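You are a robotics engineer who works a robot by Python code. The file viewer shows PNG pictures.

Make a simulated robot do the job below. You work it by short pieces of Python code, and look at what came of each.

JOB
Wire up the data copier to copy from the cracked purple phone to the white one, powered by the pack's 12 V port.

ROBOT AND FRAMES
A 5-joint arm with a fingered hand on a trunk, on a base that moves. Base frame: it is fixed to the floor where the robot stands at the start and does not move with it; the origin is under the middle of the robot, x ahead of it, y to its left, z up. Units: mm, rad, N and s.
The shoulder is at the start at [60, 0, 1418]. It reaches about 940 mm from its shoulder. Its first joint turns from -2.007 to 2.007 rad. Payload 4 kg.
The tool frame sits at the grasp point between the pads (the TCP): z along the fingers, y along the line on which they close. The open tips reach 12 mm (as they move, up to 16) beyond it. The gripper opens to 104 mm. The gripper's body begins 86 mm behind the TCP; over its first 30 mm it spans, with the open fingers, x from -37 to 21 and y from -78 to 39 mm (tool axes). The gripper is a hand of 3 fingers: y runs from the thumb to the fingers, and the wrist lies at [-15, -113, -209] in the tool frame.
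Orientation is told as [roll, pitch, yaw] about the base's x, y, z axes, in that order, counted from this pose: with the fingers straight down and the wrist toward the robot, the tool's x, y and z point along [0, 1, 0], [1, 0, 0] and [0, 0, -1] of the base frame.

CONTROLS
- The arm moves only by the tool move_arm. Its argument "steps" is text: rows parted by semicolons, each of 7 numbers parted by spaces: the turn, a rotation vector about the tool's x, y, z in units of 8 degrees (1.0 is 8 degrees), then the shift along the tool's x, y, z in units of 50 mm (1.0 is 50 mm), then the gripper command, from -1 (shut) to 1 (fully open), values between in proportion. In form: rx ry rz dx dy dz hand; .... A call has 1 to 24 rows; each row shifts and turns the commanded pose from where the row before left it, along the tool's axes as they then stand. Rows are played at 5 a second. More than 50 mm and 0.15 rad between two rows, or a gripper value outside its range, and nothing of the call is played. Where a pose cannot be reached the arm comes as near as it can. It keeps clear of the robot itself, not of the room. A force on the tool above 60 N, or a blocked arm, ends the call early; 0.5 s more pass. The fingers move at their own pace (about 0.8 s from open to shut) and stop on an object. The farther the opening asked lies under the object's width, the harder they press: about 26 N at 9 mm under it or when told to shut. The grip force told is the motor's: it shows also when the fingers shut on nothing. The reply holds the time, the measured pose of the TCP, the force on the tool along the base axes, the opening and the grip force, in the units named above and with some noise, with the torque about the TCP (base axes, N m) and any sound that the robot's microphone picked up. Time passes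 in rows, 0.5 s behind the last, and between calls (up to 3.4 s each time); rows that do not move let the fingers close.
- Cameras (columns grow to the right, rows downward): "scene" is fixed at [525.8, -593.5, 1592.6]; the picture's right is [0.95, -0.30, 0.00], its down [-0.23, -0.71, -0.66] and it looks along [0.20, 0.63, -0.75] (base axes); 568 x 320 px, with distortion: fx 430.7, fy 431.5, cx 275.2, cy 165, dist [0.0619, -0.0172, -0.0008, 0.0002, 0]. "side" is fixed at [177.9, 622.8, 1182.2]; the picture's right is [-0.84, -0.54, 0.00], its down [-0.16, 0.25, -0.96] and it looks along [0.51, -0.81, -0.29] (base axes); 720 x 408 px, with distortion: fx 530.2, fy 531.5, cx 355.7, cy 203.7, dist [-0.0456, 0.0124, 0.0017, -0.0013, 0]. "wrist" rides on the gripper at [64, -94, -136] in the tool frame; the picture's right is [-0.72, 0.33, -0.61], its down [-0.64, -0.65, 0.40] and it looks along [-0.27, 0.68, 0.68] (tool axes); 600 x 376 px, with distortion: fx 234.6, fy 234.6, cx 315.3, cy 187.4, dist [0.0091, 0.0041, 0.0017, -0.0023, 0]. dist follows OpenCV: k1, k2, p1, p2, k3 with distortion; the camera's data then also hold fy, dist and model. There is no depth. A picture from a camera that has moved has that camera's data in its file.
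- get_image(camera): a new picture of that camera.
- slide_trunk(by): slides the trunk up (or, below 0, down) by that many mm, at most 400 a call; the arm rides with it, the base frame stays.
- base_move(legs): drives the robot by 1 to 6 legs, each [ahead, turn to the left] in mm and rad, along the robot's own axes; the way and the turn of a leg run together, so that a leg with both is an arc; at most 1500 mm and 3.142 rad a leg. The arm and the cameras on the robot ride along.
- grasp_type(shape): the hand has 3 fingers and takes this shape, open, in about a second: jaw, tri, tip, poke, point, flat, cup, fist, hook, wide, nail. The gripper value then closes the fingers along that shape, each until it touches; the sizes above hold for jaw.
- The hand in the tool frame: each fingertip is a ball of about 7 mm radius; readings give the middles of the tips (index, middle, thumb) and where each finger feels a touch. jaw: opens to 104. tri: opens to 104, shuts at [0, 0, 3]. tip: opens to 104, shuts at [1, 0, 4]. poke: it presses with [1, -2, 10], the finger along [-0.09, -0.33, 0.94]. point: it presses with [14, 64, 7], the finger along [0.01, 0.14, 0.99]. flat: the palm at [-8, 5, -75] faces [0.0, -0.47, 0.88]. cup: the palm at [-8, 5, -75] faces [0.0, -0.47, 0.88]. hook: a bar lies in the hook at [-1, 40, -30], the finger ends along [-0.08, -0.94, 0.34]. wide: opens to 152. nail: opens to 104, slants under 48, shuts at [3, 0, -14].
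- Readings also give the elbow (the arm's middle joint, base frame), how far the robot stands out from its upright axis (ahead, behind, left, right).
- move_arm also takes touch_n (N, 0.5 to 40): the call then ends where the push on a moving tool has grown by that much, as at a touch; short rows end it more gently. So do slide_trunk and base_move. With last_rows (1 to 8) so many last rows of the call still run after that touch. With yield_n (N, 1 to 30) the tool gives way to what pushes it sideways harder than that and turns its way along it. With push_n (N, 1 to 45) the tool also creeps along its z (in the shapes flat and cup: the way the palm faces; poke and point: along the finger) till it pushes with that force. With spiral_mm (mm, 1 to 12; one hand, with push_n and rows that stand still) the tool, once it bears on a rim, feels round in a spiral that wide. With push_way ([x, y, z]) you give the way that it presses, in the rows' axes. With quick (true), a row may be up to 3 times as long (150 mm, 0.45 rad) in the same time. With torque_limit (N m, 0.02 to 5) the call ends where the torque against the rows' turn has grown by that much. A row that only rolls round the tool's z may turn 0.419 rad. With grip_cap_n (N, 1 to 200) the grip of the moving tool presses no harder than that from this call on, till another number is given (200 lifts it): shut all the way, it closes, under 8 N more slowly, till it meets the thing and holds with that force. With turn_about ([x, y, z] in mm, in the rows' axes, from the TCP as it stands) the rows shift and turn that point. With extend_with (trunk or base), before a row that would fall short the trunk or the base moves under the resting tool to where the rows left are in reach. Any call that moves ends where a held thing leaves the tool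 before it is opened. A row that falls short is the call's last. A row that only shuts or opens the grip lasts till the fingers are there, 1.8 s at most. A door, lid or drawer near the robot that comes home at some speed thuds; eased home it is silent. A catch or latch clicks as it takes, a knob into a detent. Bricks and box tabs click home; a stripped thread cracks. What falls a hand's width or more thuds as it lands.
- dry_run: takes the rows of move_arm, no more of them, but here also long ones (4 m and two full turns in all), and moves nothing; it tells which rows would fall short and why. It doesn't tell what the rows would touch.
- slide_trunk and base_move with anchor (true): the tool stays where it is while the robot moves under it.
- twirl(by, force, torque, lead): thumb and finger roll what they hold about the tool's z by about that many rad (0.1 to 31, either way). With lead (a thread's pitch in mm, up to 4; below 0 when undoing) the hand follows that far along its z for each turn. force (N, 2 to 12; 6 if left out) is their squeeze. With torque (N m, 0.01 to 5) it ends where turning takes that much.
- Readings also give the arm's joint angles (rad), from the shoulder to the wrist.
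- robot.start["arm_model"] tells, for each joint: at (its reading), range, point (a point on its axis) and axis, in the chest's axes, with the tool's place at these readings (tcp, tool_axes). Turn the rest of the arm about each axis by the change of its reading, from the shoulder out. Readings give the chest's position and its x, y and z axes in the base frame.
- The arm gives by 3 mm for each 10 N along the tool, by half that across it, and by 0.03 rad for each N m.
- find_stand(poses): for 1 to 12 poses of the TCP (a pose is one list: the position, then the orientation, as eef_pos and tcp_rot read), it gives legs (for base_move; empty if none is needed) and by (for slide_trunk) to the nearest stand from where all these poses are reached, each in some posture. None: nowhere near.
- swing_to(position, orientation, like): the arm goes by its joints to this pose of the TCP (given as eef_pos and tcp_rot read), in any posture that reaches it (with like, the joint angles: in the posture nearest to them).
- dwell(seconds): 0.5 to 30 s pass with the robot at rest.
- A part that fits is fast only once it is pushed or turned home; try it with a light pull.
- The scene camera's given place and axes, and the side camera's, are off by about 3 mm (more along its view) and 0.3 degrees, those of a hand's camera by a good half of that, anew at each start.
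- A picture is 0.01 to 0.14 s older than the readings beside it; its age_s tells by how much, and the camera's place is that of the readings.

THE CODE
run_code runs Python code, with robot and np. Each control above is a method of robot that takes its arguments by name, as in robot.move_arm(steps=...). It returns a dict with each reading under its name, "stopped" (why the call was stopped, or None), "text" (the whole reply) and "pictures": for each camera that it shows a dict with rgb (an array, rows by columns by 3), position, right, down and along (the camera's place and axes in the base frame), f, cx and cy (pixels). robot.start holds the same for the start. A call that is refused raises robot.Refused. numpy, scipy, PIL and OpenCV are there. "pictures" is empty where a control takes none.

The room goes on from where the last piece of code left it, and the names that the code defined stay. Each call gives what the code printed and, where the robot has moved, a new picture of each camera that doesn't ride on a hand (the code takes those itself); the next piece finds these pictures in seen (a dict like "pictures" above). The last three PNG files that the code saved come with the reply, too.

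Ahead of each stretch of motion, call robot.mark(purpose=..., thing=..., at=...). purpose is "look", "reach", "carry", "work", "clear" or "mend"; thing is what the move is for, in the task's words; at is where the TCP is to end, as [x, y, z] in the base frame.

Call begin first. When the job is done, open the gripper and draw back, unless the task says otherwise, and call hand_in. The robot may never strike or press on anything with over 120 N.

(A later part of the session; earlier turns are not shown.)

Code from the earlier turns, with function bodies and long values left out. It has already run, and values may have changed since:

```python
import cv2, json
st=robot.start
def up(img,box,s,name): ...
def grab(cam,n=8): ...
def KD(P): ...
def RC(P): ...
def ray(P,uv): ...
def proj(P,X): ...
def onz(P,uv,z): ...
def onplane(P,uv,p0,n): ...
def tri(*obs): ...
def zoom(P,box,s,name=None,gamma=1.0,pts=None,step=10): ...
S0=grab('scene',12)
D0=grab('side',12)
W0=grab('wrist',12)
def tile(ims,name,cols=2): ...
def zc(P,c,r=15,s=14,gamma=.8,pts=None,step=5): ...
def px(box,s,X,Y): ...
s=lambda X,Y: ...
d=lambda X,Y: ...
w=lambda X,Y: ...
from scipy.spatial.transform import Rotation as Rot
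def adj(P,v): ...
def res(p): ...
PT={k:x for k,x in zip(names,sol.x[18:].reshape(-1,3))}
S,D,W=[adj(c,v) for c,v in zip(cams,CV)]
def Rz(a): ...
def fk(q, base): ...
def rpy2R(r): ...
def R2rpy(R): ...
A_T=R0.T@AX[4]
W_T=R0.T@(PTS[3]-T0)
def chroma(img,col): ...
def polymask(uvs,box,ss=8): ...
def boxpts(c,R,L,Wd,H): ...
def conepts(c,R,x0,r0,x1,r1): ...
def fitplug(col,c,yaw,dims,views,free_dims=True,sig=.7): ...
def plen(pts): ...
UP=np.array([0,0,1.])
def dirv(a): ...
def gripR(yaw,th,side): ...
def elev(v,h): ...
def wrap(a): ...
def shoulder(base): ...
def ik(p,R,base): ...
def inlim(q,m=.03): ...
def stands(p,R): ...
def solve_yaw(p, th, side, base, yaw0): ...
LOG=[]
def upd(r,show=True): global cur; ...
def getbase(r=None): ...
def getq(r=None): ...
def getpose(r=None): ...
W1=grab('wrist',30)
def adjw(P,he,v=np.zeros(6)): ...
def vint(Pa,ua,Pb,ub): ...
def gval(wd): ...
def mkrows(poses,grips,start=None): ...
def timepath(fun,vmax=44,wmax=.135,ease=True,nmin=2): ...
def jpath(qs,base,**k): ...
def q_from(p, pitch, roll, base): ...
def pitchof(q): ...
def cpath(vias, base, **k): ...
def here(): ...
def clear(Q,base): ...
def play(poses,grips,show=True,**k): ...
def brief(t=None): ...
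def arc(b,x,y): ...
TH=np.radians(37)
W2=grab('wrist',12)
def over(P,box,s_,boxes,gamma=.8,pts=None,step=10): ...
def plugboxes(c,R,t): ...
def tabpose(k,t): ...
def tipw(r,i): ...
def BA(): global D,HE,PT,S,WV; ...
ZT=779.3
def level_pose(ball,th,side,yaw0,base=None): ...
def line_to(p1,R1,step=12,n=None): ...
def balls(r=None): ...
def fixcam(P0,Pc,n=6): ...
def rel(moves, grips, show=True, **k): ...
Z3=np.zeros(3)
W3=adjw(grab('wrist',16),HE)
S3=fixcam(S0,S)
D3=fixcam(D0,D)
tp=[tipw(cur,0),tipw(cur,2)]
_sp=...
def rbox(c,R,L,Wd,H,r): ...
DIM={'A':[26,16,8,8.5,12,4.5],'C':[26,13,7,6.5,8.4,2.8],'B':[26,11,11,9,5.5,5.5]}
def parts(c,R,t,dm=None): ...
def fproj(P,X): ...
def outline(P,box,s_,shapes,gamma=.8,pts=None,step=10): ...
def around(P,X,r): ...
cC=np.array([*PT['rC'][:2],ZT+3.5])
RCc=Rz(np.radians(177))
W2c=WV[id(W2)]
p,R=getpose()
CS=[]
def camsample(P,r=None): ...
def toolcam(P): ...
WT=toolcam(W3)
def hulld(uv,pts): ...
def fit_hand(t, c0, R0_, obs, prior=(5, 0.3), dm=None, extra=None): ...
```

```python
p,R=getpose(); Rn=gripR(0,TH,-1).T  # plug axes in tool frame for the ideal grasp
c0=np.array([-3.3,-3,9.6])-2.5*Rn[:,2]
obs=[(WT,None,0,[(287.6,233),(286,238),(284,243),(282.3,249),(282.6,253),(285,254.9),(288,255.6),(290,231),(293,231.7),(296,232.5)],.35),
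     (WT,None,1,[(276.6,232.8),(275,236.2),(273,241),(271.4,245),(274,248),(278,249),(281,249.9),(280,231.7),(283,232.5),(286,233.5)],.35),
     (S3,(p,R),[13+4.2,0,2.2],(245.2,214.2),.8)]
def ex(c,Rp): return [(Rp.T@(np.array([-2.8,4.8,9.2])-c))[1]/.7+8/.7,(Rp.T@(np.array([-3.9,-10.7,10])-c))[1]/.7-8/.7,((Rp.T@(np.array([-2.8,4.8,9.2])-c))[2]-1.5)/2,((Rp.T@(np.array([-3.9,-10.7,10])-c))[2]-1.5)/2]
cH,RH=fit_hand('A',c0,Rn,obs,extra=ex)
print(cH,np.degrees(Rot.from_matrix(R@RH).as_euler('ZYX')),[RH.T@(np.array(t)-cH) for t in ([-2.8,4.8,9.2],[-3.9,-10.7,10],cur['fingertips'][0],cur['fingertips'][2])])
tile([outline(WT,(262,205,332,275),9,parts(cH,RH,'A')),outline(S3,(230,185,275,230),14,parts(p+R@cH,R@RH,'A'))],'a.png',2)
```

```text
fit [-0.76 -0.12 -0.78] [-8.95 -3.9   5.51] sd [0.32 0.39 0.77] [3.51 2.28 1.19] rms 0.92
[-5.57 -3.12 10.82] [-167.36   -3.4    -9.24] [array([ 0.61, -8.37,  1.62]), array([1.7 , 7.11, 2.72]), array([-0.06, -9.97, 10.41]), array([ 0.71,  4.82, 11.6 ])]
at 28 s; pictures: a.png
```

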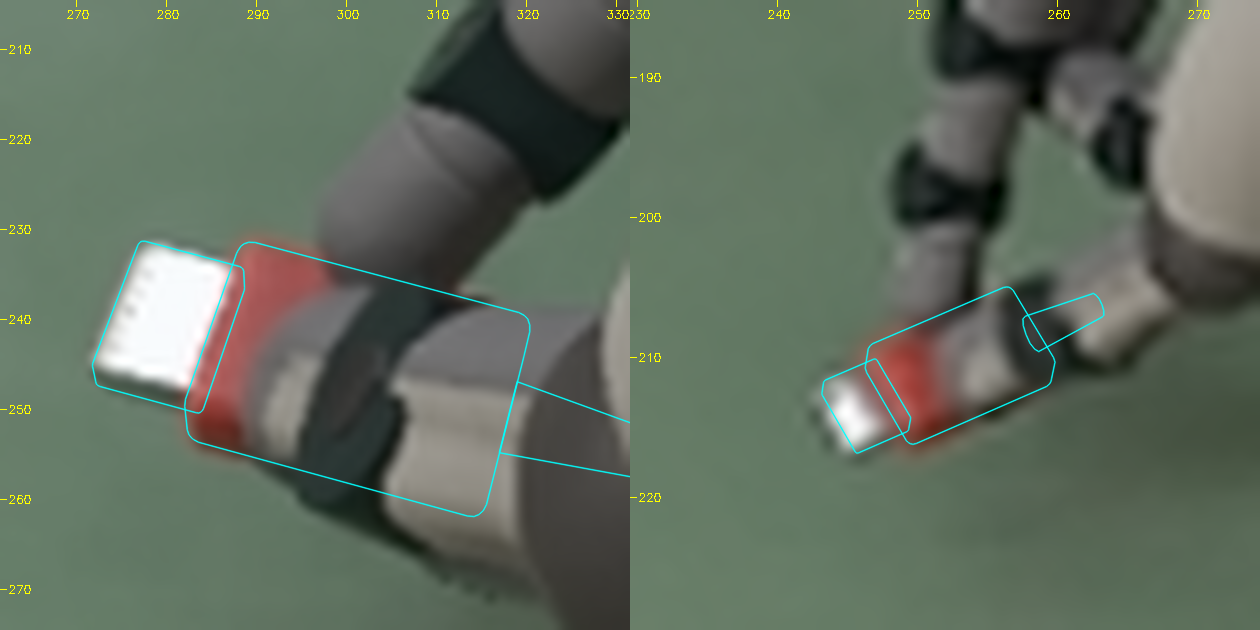

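```python
v=PT['POWER']-PT['TO']; DY=np.arctan2(v[0],-v[1]); DI=dirv(DY); WI=np.cross(UP,DI); print(np.degrees(DY))
v=PT['19V']-PT['12V']; print('pack',np.degrees(np.arctan2(v[0],-v[1]))); v=PT['white']-PT['purple']; print('phones',np.degrees(np.arctan2(v[0],-v[1])))
def ins_pose(port,t,cH,RH,gap,yaw=None):
    Rp=Rz(DY if yaw is None else yaw); R=Rp@RH.T; tip=cH+RH@[DIM[t][0]/2+DIM[t][3],0,0]
    return PT[port]-gap*Rp[:,0]-R@tip,R
for k in('TO','FROM'):
    for RR in (RH,Rn@Rot.from_euler('z',5,degrees=True).as_matrix()):
        p,R=ins_pose(k,'A',cH,RR,0); print(k,stands(p,R))
W2c=WV[id(W2)]
for a,b_ in [((390,181),(888,209)),((440,292),(856,293)),((485,160),(985,219))]: print('basket',tri((S,s(*a)),(W2c,w(*b_))))
```

```text
6.409439148837076
pack 6.547716903479212
phones 6.068135946363735
TO [('fwd', -48, 'W', [768.0, 76.0, 1019.0], ([475.0, 404.0], 900, 1460), ([309.0, 591.0], 920, 1120))]
TO [('fwd', -50, 'W', [753.0, 102.0, 994.0], ([476.0, 432.0], 900, 1460), ([309.0, 631.0], 900, 1080))]
FROM [('fwd', -48, 'W', [778.0, -16.0, 1019.0], ([479.0, 320.0], 900, 1460), ([319.0, 500.0], 920, 1120))]
FROM [('fwd', -50, 'W', [763.0, 11.0, 994.0], ([474.0, 355.0], 900, 1460), ([319.0, 539.0], 900, 1080))]
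basket (array([494.3 , 849.25, 605.53]), [[-0.3, 0.3], [0.4, -0.2]])
basket (array([522.11, 627.94, 564.98]), [[-1.0, 1.6], [1.7, -1.0]])
basket (array([642.79, 842.91, 621.92]), [[1.9, -1.2], [-2.4, 0.4]])
at 28 s; pictures: none, as the robot has not moved
```

```python
b=getbase()
poses,Q=cpath([here(),(np.array([655,-25,865]),-2.0,-1.85),(np.array([675,10,870]),-np.pi/2,-0.9)],b,vmax=25,wmax=.11)
print(len(poses),clear(Q,b),fk(Q[-1],b)[2][3])
play(poses,-1)
def snap(n=6):
    global Wc,WT,Sc,Dc
    P=grab('wrist',n); camsample(P); Wc=adjw(P,HE); Wc['raw']=P; WT=toolcam(P); Sc=fixcam(S0,S,4); Dc=fixcam(D0,D,4)
def showhand(t,name='a.png'):
    p,R=getpose(); pa=parts(p+R@cH,R@RH,t); c=p+R@(cH+RH@[5,0,0])
    tile([outline(WT,around(WT,cH+RH@[5,0,0],35),9,parts(cH,RH,t)),outline(Sc,around(Sc,c,22),14,pa),outline(Dc,around(Dc,c,26),12,pa),zoom(Sc,(180,85,420,320),2.6,step=40)],name,2)
snap(); showhand('A')
```

```text
16 (156, 'lim', array([1.18, 0.97, 0.78, 0.15, 0.79])) [ 712.64    2.12 1105.38]
t 31.2 stop: None pos [676.0, 9.9, 871.0] F [0.1, 0.4, 0.4] T [0.03, 0.01, 0.04] open 7.1 grip 7.8 tips [[1.9, 4.4, 2.6], [-7.5, -2.8, -58.3], [0.4, -9.7, 1.9]] q [ 0.7   0.65  1.74  0.75 -0.9 ] chest [267.8, 328.8, 1091.6]
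   touch : [[-2.8, 4.6, 8.6], None, [-2.7, -11.7, 9.8]]
   joints allow a turn about the tool's z of : [0.0, 0.0]
   err [ 1.  -0.1  1. ] [-0.    0.02  0.1 ]
at 31 s; pictures: scene, side, a.png
```

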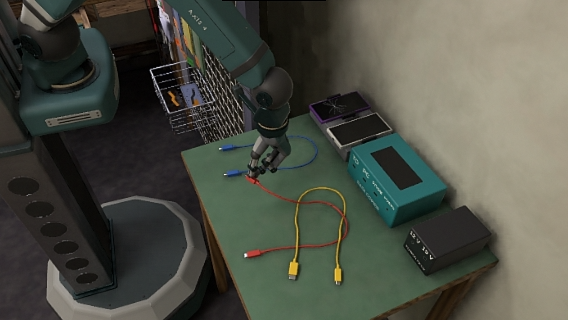

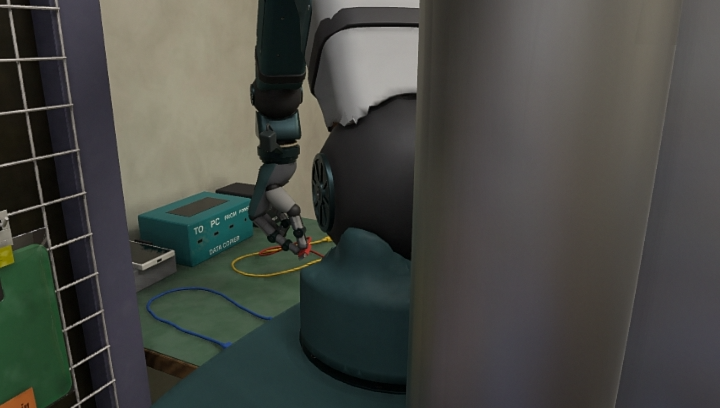

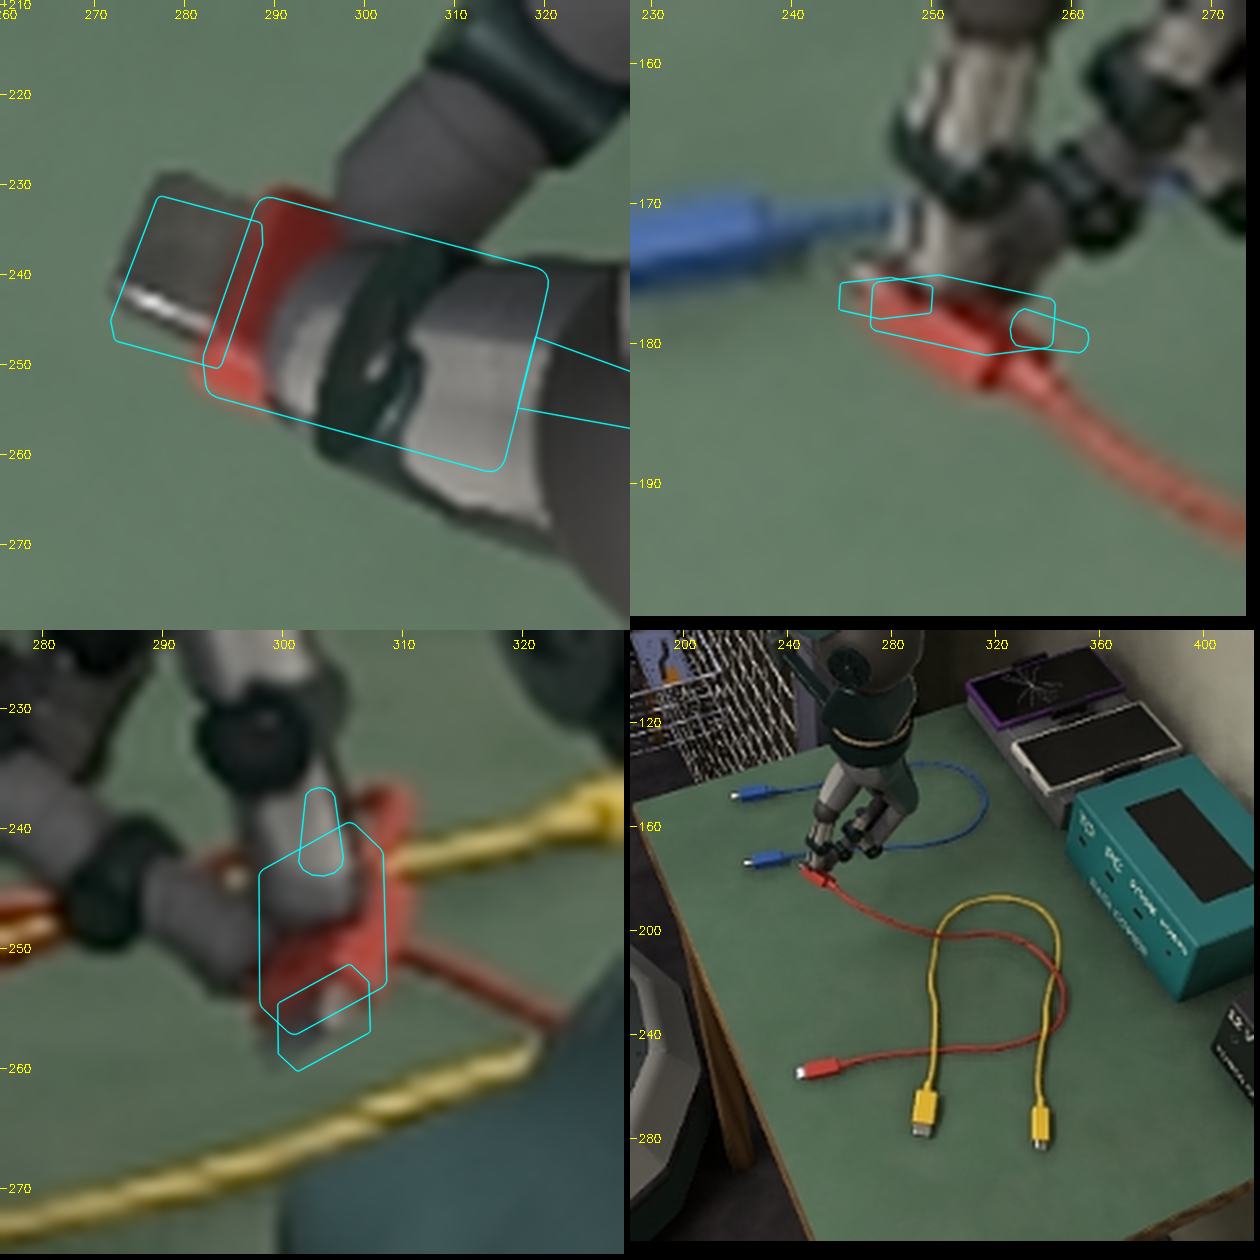

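```python
def simlegs(b,legs):
    x,y,h=b[:3]; out=[]
    for a,t in legs:
        for i in range(20):
            x+=a/20*np.cos(h+t/40); y+=a/20*np.sin(h+t/40); h+=t/20; out.append((x,y,h,b[3]))
    return out
def checklegs(legs,anchor=True):
    tr=simlegs(getbase(),legs); p,R=getpose()
    Q=[ik(p,R,b_)[0] for b_ in tr]
    print('end',np.array(tr[-1]),'shoulder',shoulder(tr[-1]),'leg dist',min(np.hypot(b_[0]-549,b_[1]-np.clip(b_[1],184,216)) for b_ in tr).round())
    if anchor:
        if any(q is None for q in Q): print('OUT OF REACH'); return
        Q=np.array(Q); print('q range',Q.min(0),Q.max(0),'post',min(clear(q[None],b_)[0] for q,b_ in zip(Q,tr)))
legs=[[-40,-1.45],[-138,0],[0,1.8],[85,0]]
checklegs(legs)
upd(robot.base_move(legs=legs,anchor=True),False); brief(); print(getbase())
snap(); showhand('A')
```

```text
end [ 303.76  519.18    0.35 1091.6 ] shoulder [ 360.14  539.72 1091.7 ] leg dist 305.0
q range [-0.89  0.65  0.8   0.75 -1.19] [ 1.34  1.14  1.74  1.2  -0.76] post 102
t 63.0 stop: None pos [672.8, 9.0, 868.4] F [0.2, -0.7, 0.4] T [-0.03, -0.01, 0.03] open 7.1 grip 7.1 tips [[1.9, 4.4, 2.6], [-7.5, -2.8, -58.3], [0.4, -9.7, 1.9]] q [ 1.37  1.05  0.97  1.12 -1.18] chest [299.0, 522.3, 1092.7]
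   touch : [[-3.4, 5.8, 9.3], None, [-3.1, -11.0, 10.5]]
(299.0, 522.3, np.float64(0.3751580400535573), 1092.7)
at 63 s; pictures: scene, side, a.png
```

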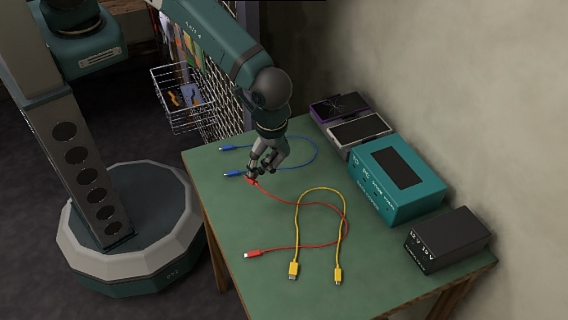

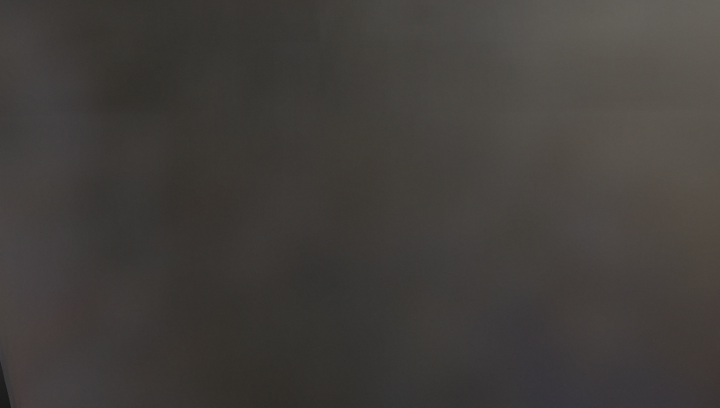

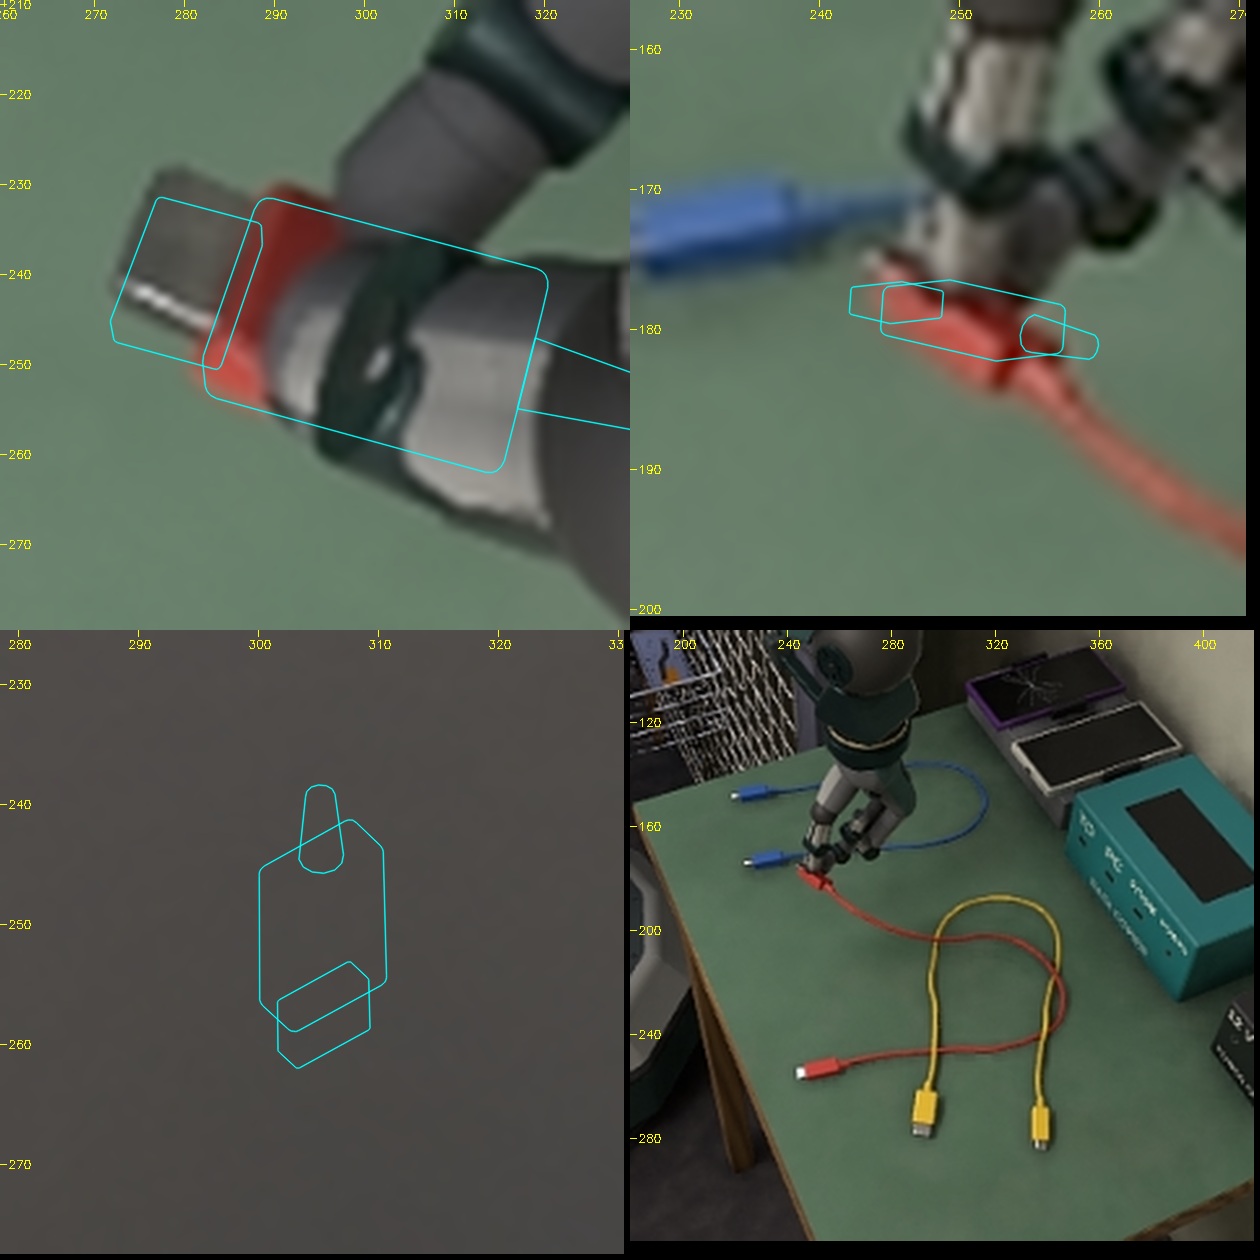

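```python
p,R=getpose()
obs=[(WT,None,0,[(287.6,232),(285.5,237),(283.2,243),(281,249),(281.5,252.5),(284.5,254.3),(287.5,255.6),(290,230),(293,231),(296,232.2)],.4),
     (WT,None,1,[(276.2,229.8),(274.5,234),(272.8,238.5),(271.8,242),(274,244.8),(278,246.3),(280,228.3),(283,229.6),(286,230.8)],.4),
     (Sc,(p,R),[-25,0,0],(257.8,187.5),1.0),(Sc,(p,R),[-13,0,0],(253.8,182.5),1.0)]
cH,RH=fit_hand('A',cH,RH,obs,extra=ex)
print(cH,np.degrees(Rot.from_matrix(Rn.T@RH).as_euler('ZYX')))
def reachable(p,R,base=None,keep=None):
    # nearest 5-joint pose by a turn about the vertical through the point keep (tool frame)
    base=base or getbase(); keep=np.zeros(3) if keep is None else keep; X=p+R@keep; tot=0
    for i in range(30):
        v=p+R@W_T-shoulder(base); a=R@A_T; e=wrap(2*(np.arctan2(v[1],v[0])-np.arctan2(a[1],a[0])))/2
        R=Rz(.7*e)@R; p=X-R@keep; tot+=.7*e
    return p,R,np.degrees(tot)
tipH=lambda t:cH+RH@[DIM[t][0]/2+DIM[t][3],0,0]
for RR in(RH,Rn):
    p1,R1,e=reachable(*ins_pose('TO','A',cH,RR,0),keep=tipH('A')); print(p1,e,ik(p1,R1,getbase()))
```

```text
fit [ 0.19 -0.45  1.65] [  1.27 -25.52  -0.54] sd [0.27 0.42 0.69] [3.78 2.35 1.3 ] rms 1.03
[-5.38 -3.58 12.46] [  9.37 -28.75  -8.86]
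[906.03 -17.84 836.53] 33.95877043994571 (array([1.2 , 1.32, 0.61, 0.63, 0.23]), np.float64(-4.167367814454972e-17))
[892.16  -7.07 836.98] -3.5205963538982994 (array([ 1.22,  1.08,  1.28, -0.09,  0.9 ]), np.float64(8.214728789744455e-17))
at 63 s; pictures: none, as the robot has not moved
```

```python
b=getbase(); TH=np.radians(35)
cT=np.array([-5.4,-3.4,11.3])
R1=gripR(DY,TH,-1); p1,R1,e=reachable(np.array([845,36,ZT+4+22])-R1@cT,R1,keep=cT); q1,_=ik(p1,R1,b); print(p1,e,q1)
poses,Q=cpath([here(),(np.array([760,30,850]),-1.15,0),(p1,pitchof(q1),q1[4])],b,vmax=25,wmax=.11)
print(len(poses),clear(Q,b))
play(poses,-1)
snap(); showhand('A'); zoom(Wc,(0,0,600,376),2.4,'c.png',.7,step=40);
```

```text
[843.15  32.48 817.65] -3.0040110571223213 [ 1.24  0.98  1.55 -0.25  0.86]
21 (47, 'lim', array([0.59, 1.21, 0.94, 0.91, 1.88]))
t 67.5 stop: None pos [842.0, 30.9, 819.5] F [0.1, 0.5, -0.2] T [0.0, -0.01, 0.02] open 7.1 grip 7.1 tips [[1.9, 4.4, 2.6], [-7.5, -2.8, -58.3], [0.4, -9.7, 1.9]] q [ 1.24  0.97  1.56 -0.25  0.86] chest [299.1, 522.3, 1092.8]
   touch : [[-3.5, 5.4, 9.0], None, [-5.5, -10.8, 9.6]]
   joints allow a turn about the tool's z of : [0.0, 0.0]
   err [-1.15 -1.58  1.85] [-0.06  0.05  0.02]
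at 67 s; pictures: scene, side, a.png, c.png
```

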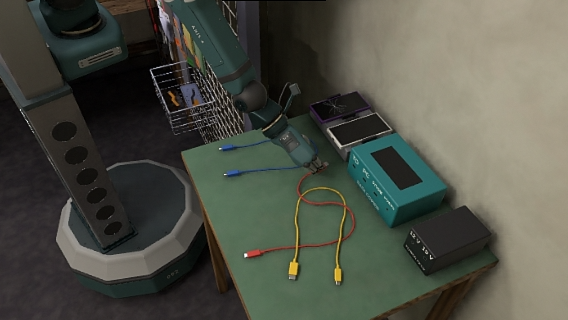

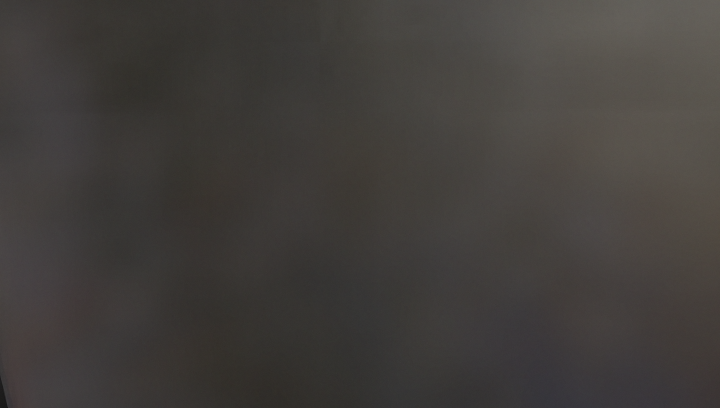

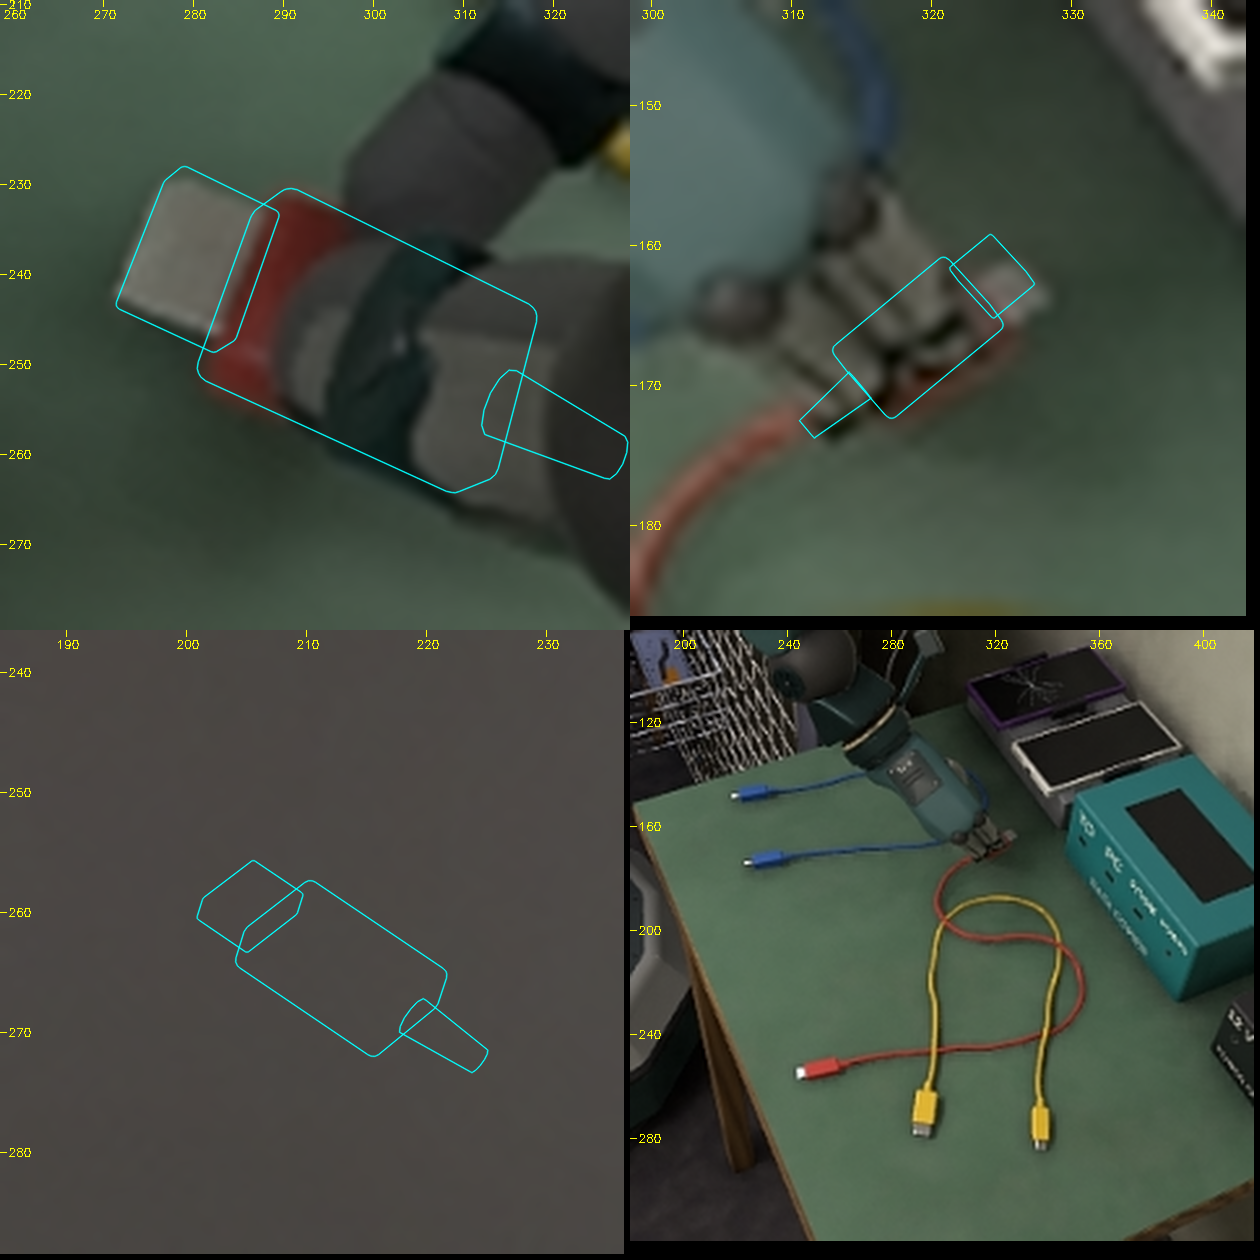

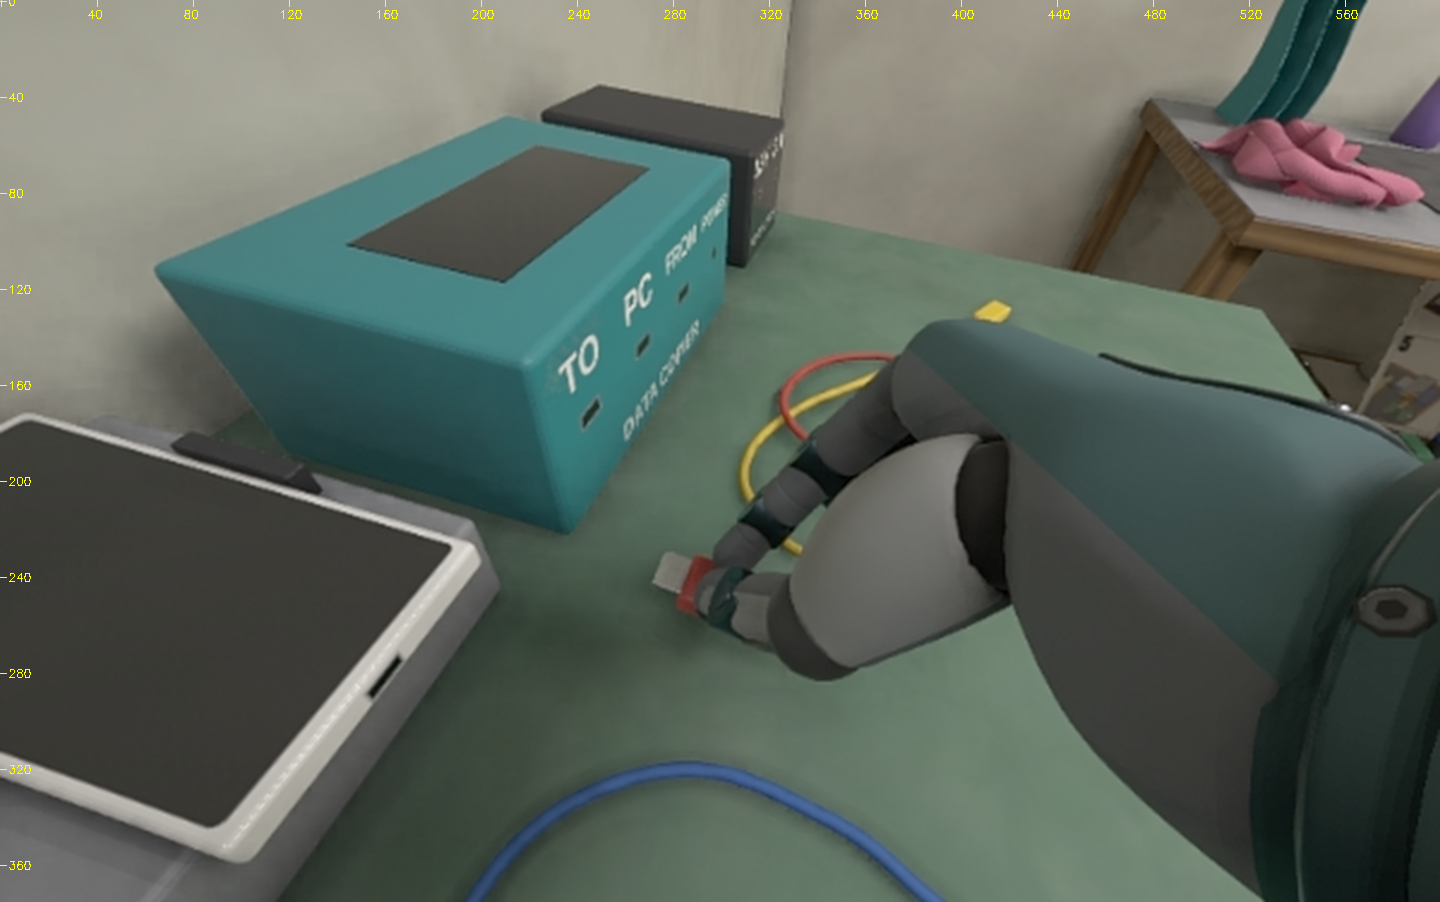

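```python
Wa=Wc
rel([-6*UP]*3+[-1.5*UP]*7,-1,touch_n=1.5)
snap(12); showhand('A'); zoom(WT,(266,224,321,262),24,'b.png',.7,step=2);
```

```text
t 69.4 stop: stopped in row 7: the force on the tool changed by as much as was asked; the commanded pose now lies on the row's line, as far along as the tool got pos [842.3, 32.2, 798.7] F [0.0, 0.1, 0.8] T [0.0, -0.01, -0.02] open 0.1 grip 7.2 tips [[1.7, 0.7, 3.1], [-7.7, -3.8, -49.2], [-0.2, -10.5, 3.1]] q [ 1.24  1.02  1.54 -0.28  0.86] chest [299.0, 522.2, 1092.7]
   joints allow a turn about the tool's z of : [0.0, 0.0]
   stopped in row 7 : the force on the tool changed by as much as was asked; the commanded pose now lies on the row's line, as far along as the tool got
at 69 s; pictures: scene, side, a.png, b.png
```

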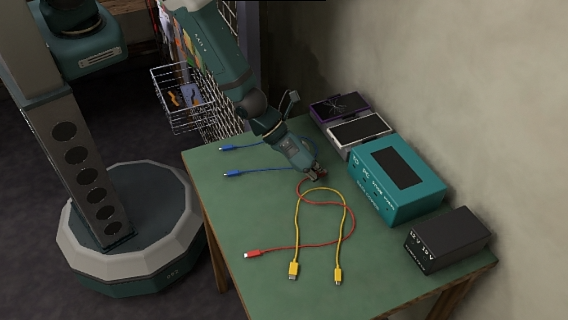

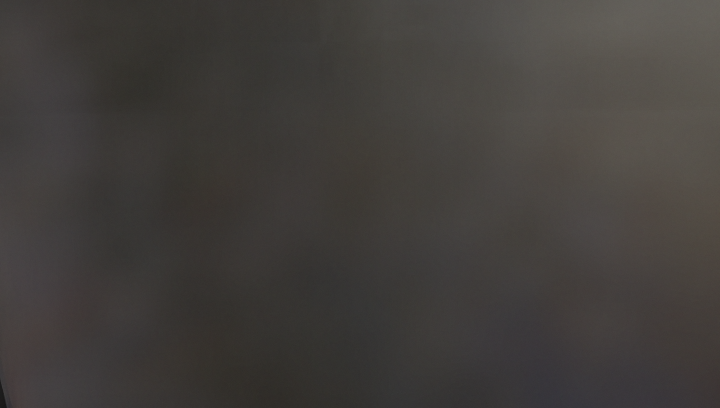

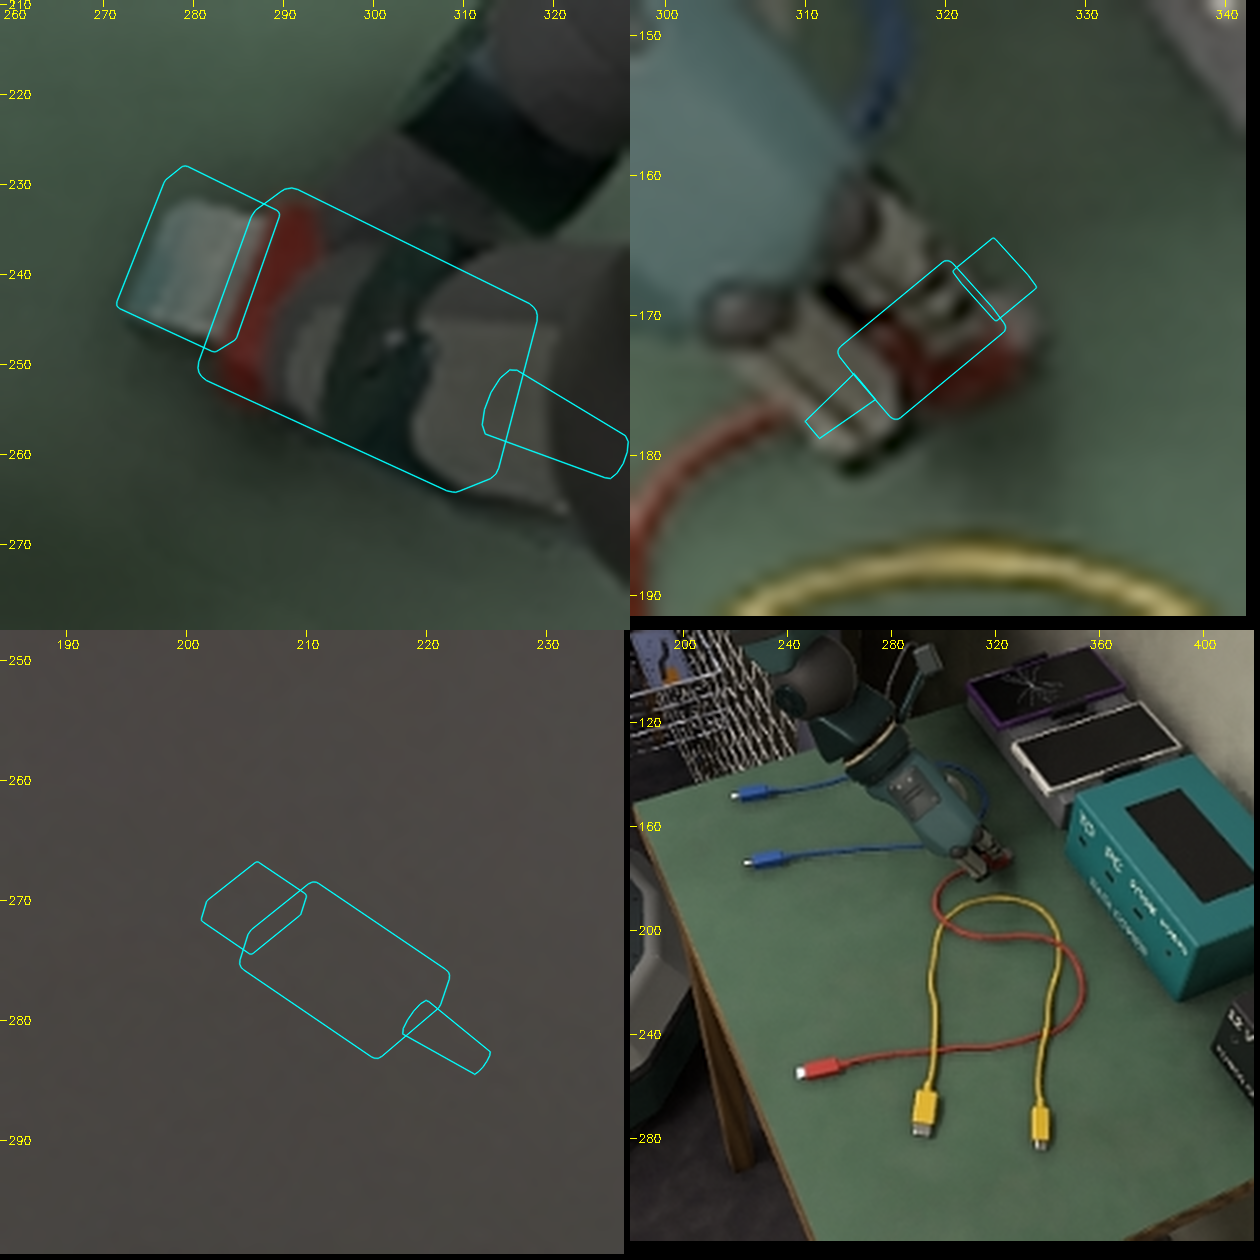

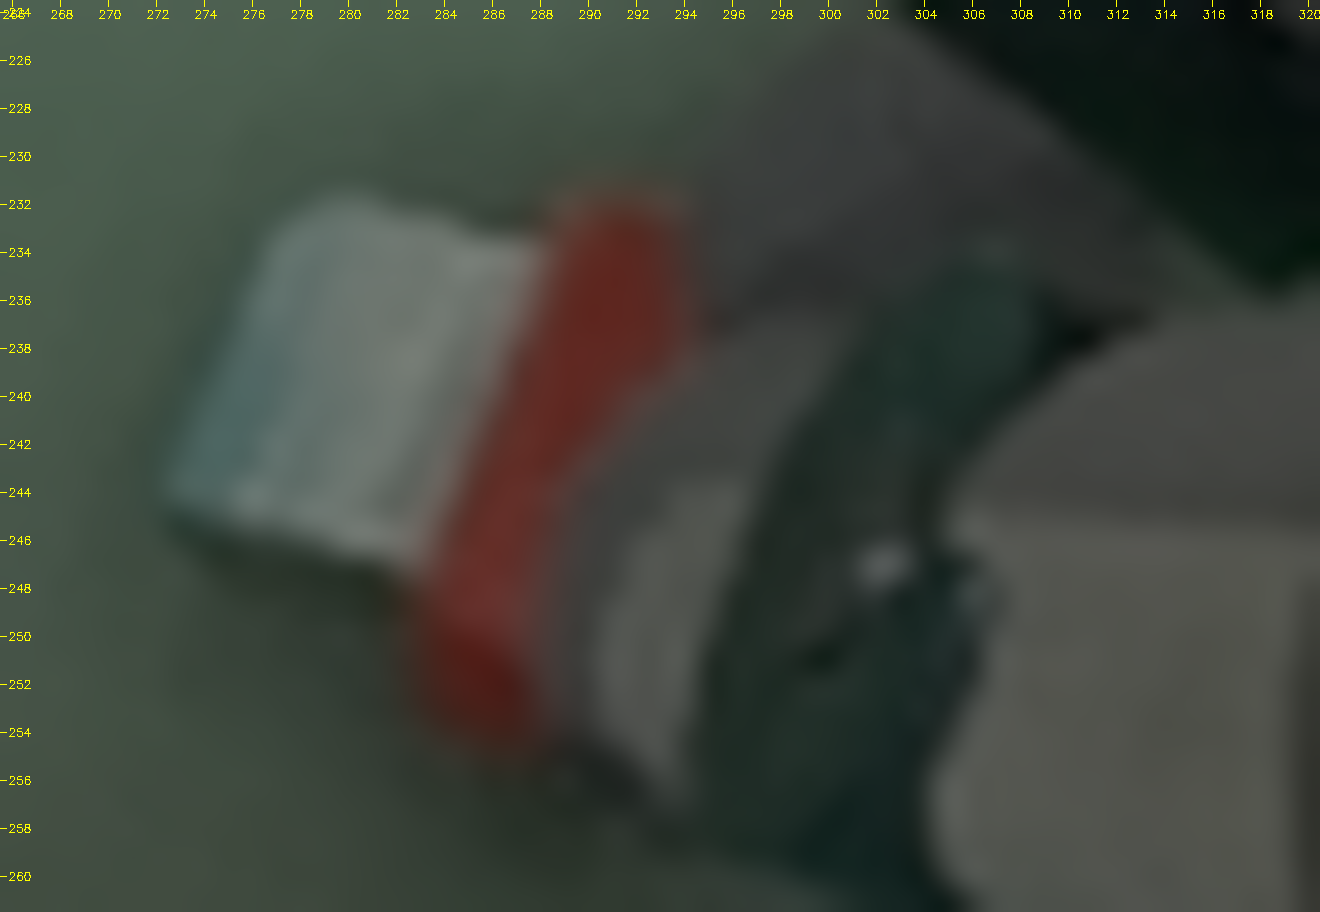

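```python
robot.mark(purpose='mend',thing='red cable, A plug',at=[846,30,785])
upd(robot.grasp_type(shape='nail'),False); brief()
snap(12); W4=Wc
rel([Z3,Z3,Z3],gval(30))
snap(12)
tile([zoom(W4,(255,205,345,295),7,gamma=.6),zoom(Wc,(255,195,345,285),7,gamma=.6,pts=proj(Wc,[tipw(cur,0),tipw(cur,2)])),zoom(Sc,(295,145,340,190),14,gamma=.6)],'a.png',2)
```

```text
t 70.3 stop: None pos [842.2, 32.3, 798.5] F [0.4, -0.3, -0.8] T [0.03, -0.05, -0.05] open 99.4 grip 0.0 tips [[-0.1, 57.2, 2.4], [-9.0, -2.9, -48.0], [-0.3, -53.3, 3.3]] q [ 1.24  1.02  1.54 -0.28  0.86] chest [298.9, 522.4, 1092.7]
t 74.4 stop: None pos [842.3, 32.2, 798.6] F [0.1, -0.4, 0.5] T [0.01, -0.01, -0.02] open 29.1 grip 0.0 tips [[2.3, 22.0, -14.5], [-9.2, -4.4, -46.9], [1.8, -22.1, -15.1]] q [ 1.24  1.02  1.54 -0.28  0.86] chest [299.0, 522.3, 1092.7]
   mean force : [0.07, 0.07, 0.05]
   joints allow a turn about the tool's z of : [0.0, 0.0]
at 74 s; pictures: scene, side, a.png
```

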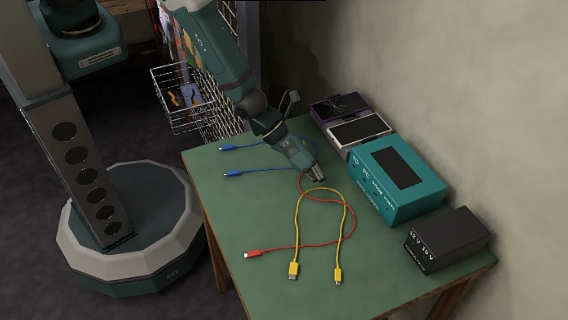

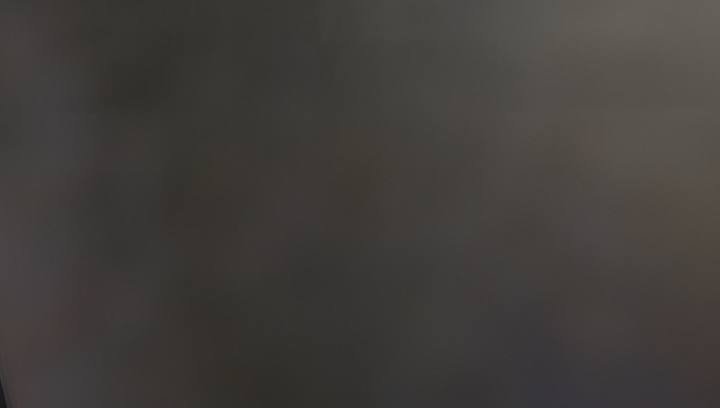

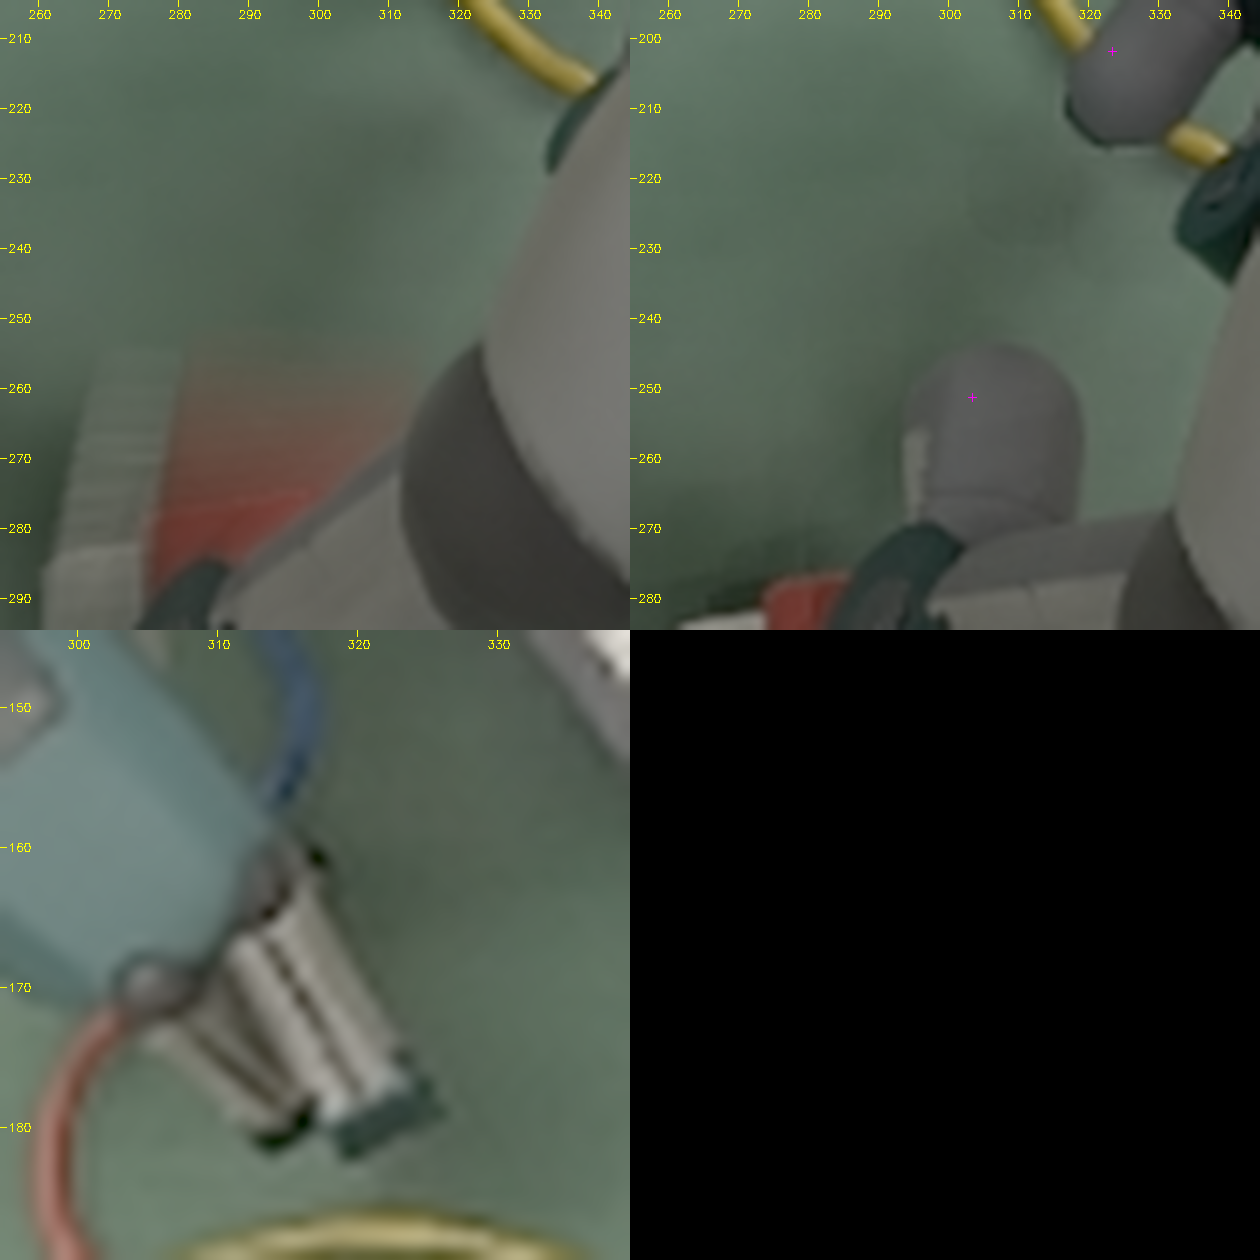

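```python
snap(12)
zoom(Wc,(0,0,600,376),2.4,'c.png',.7,step=40)
zoom(Wc,(250,255,350,335),13,'a.png',.6,step=5);
```

```text
at 74 s; pictures: c.png, a.png
```

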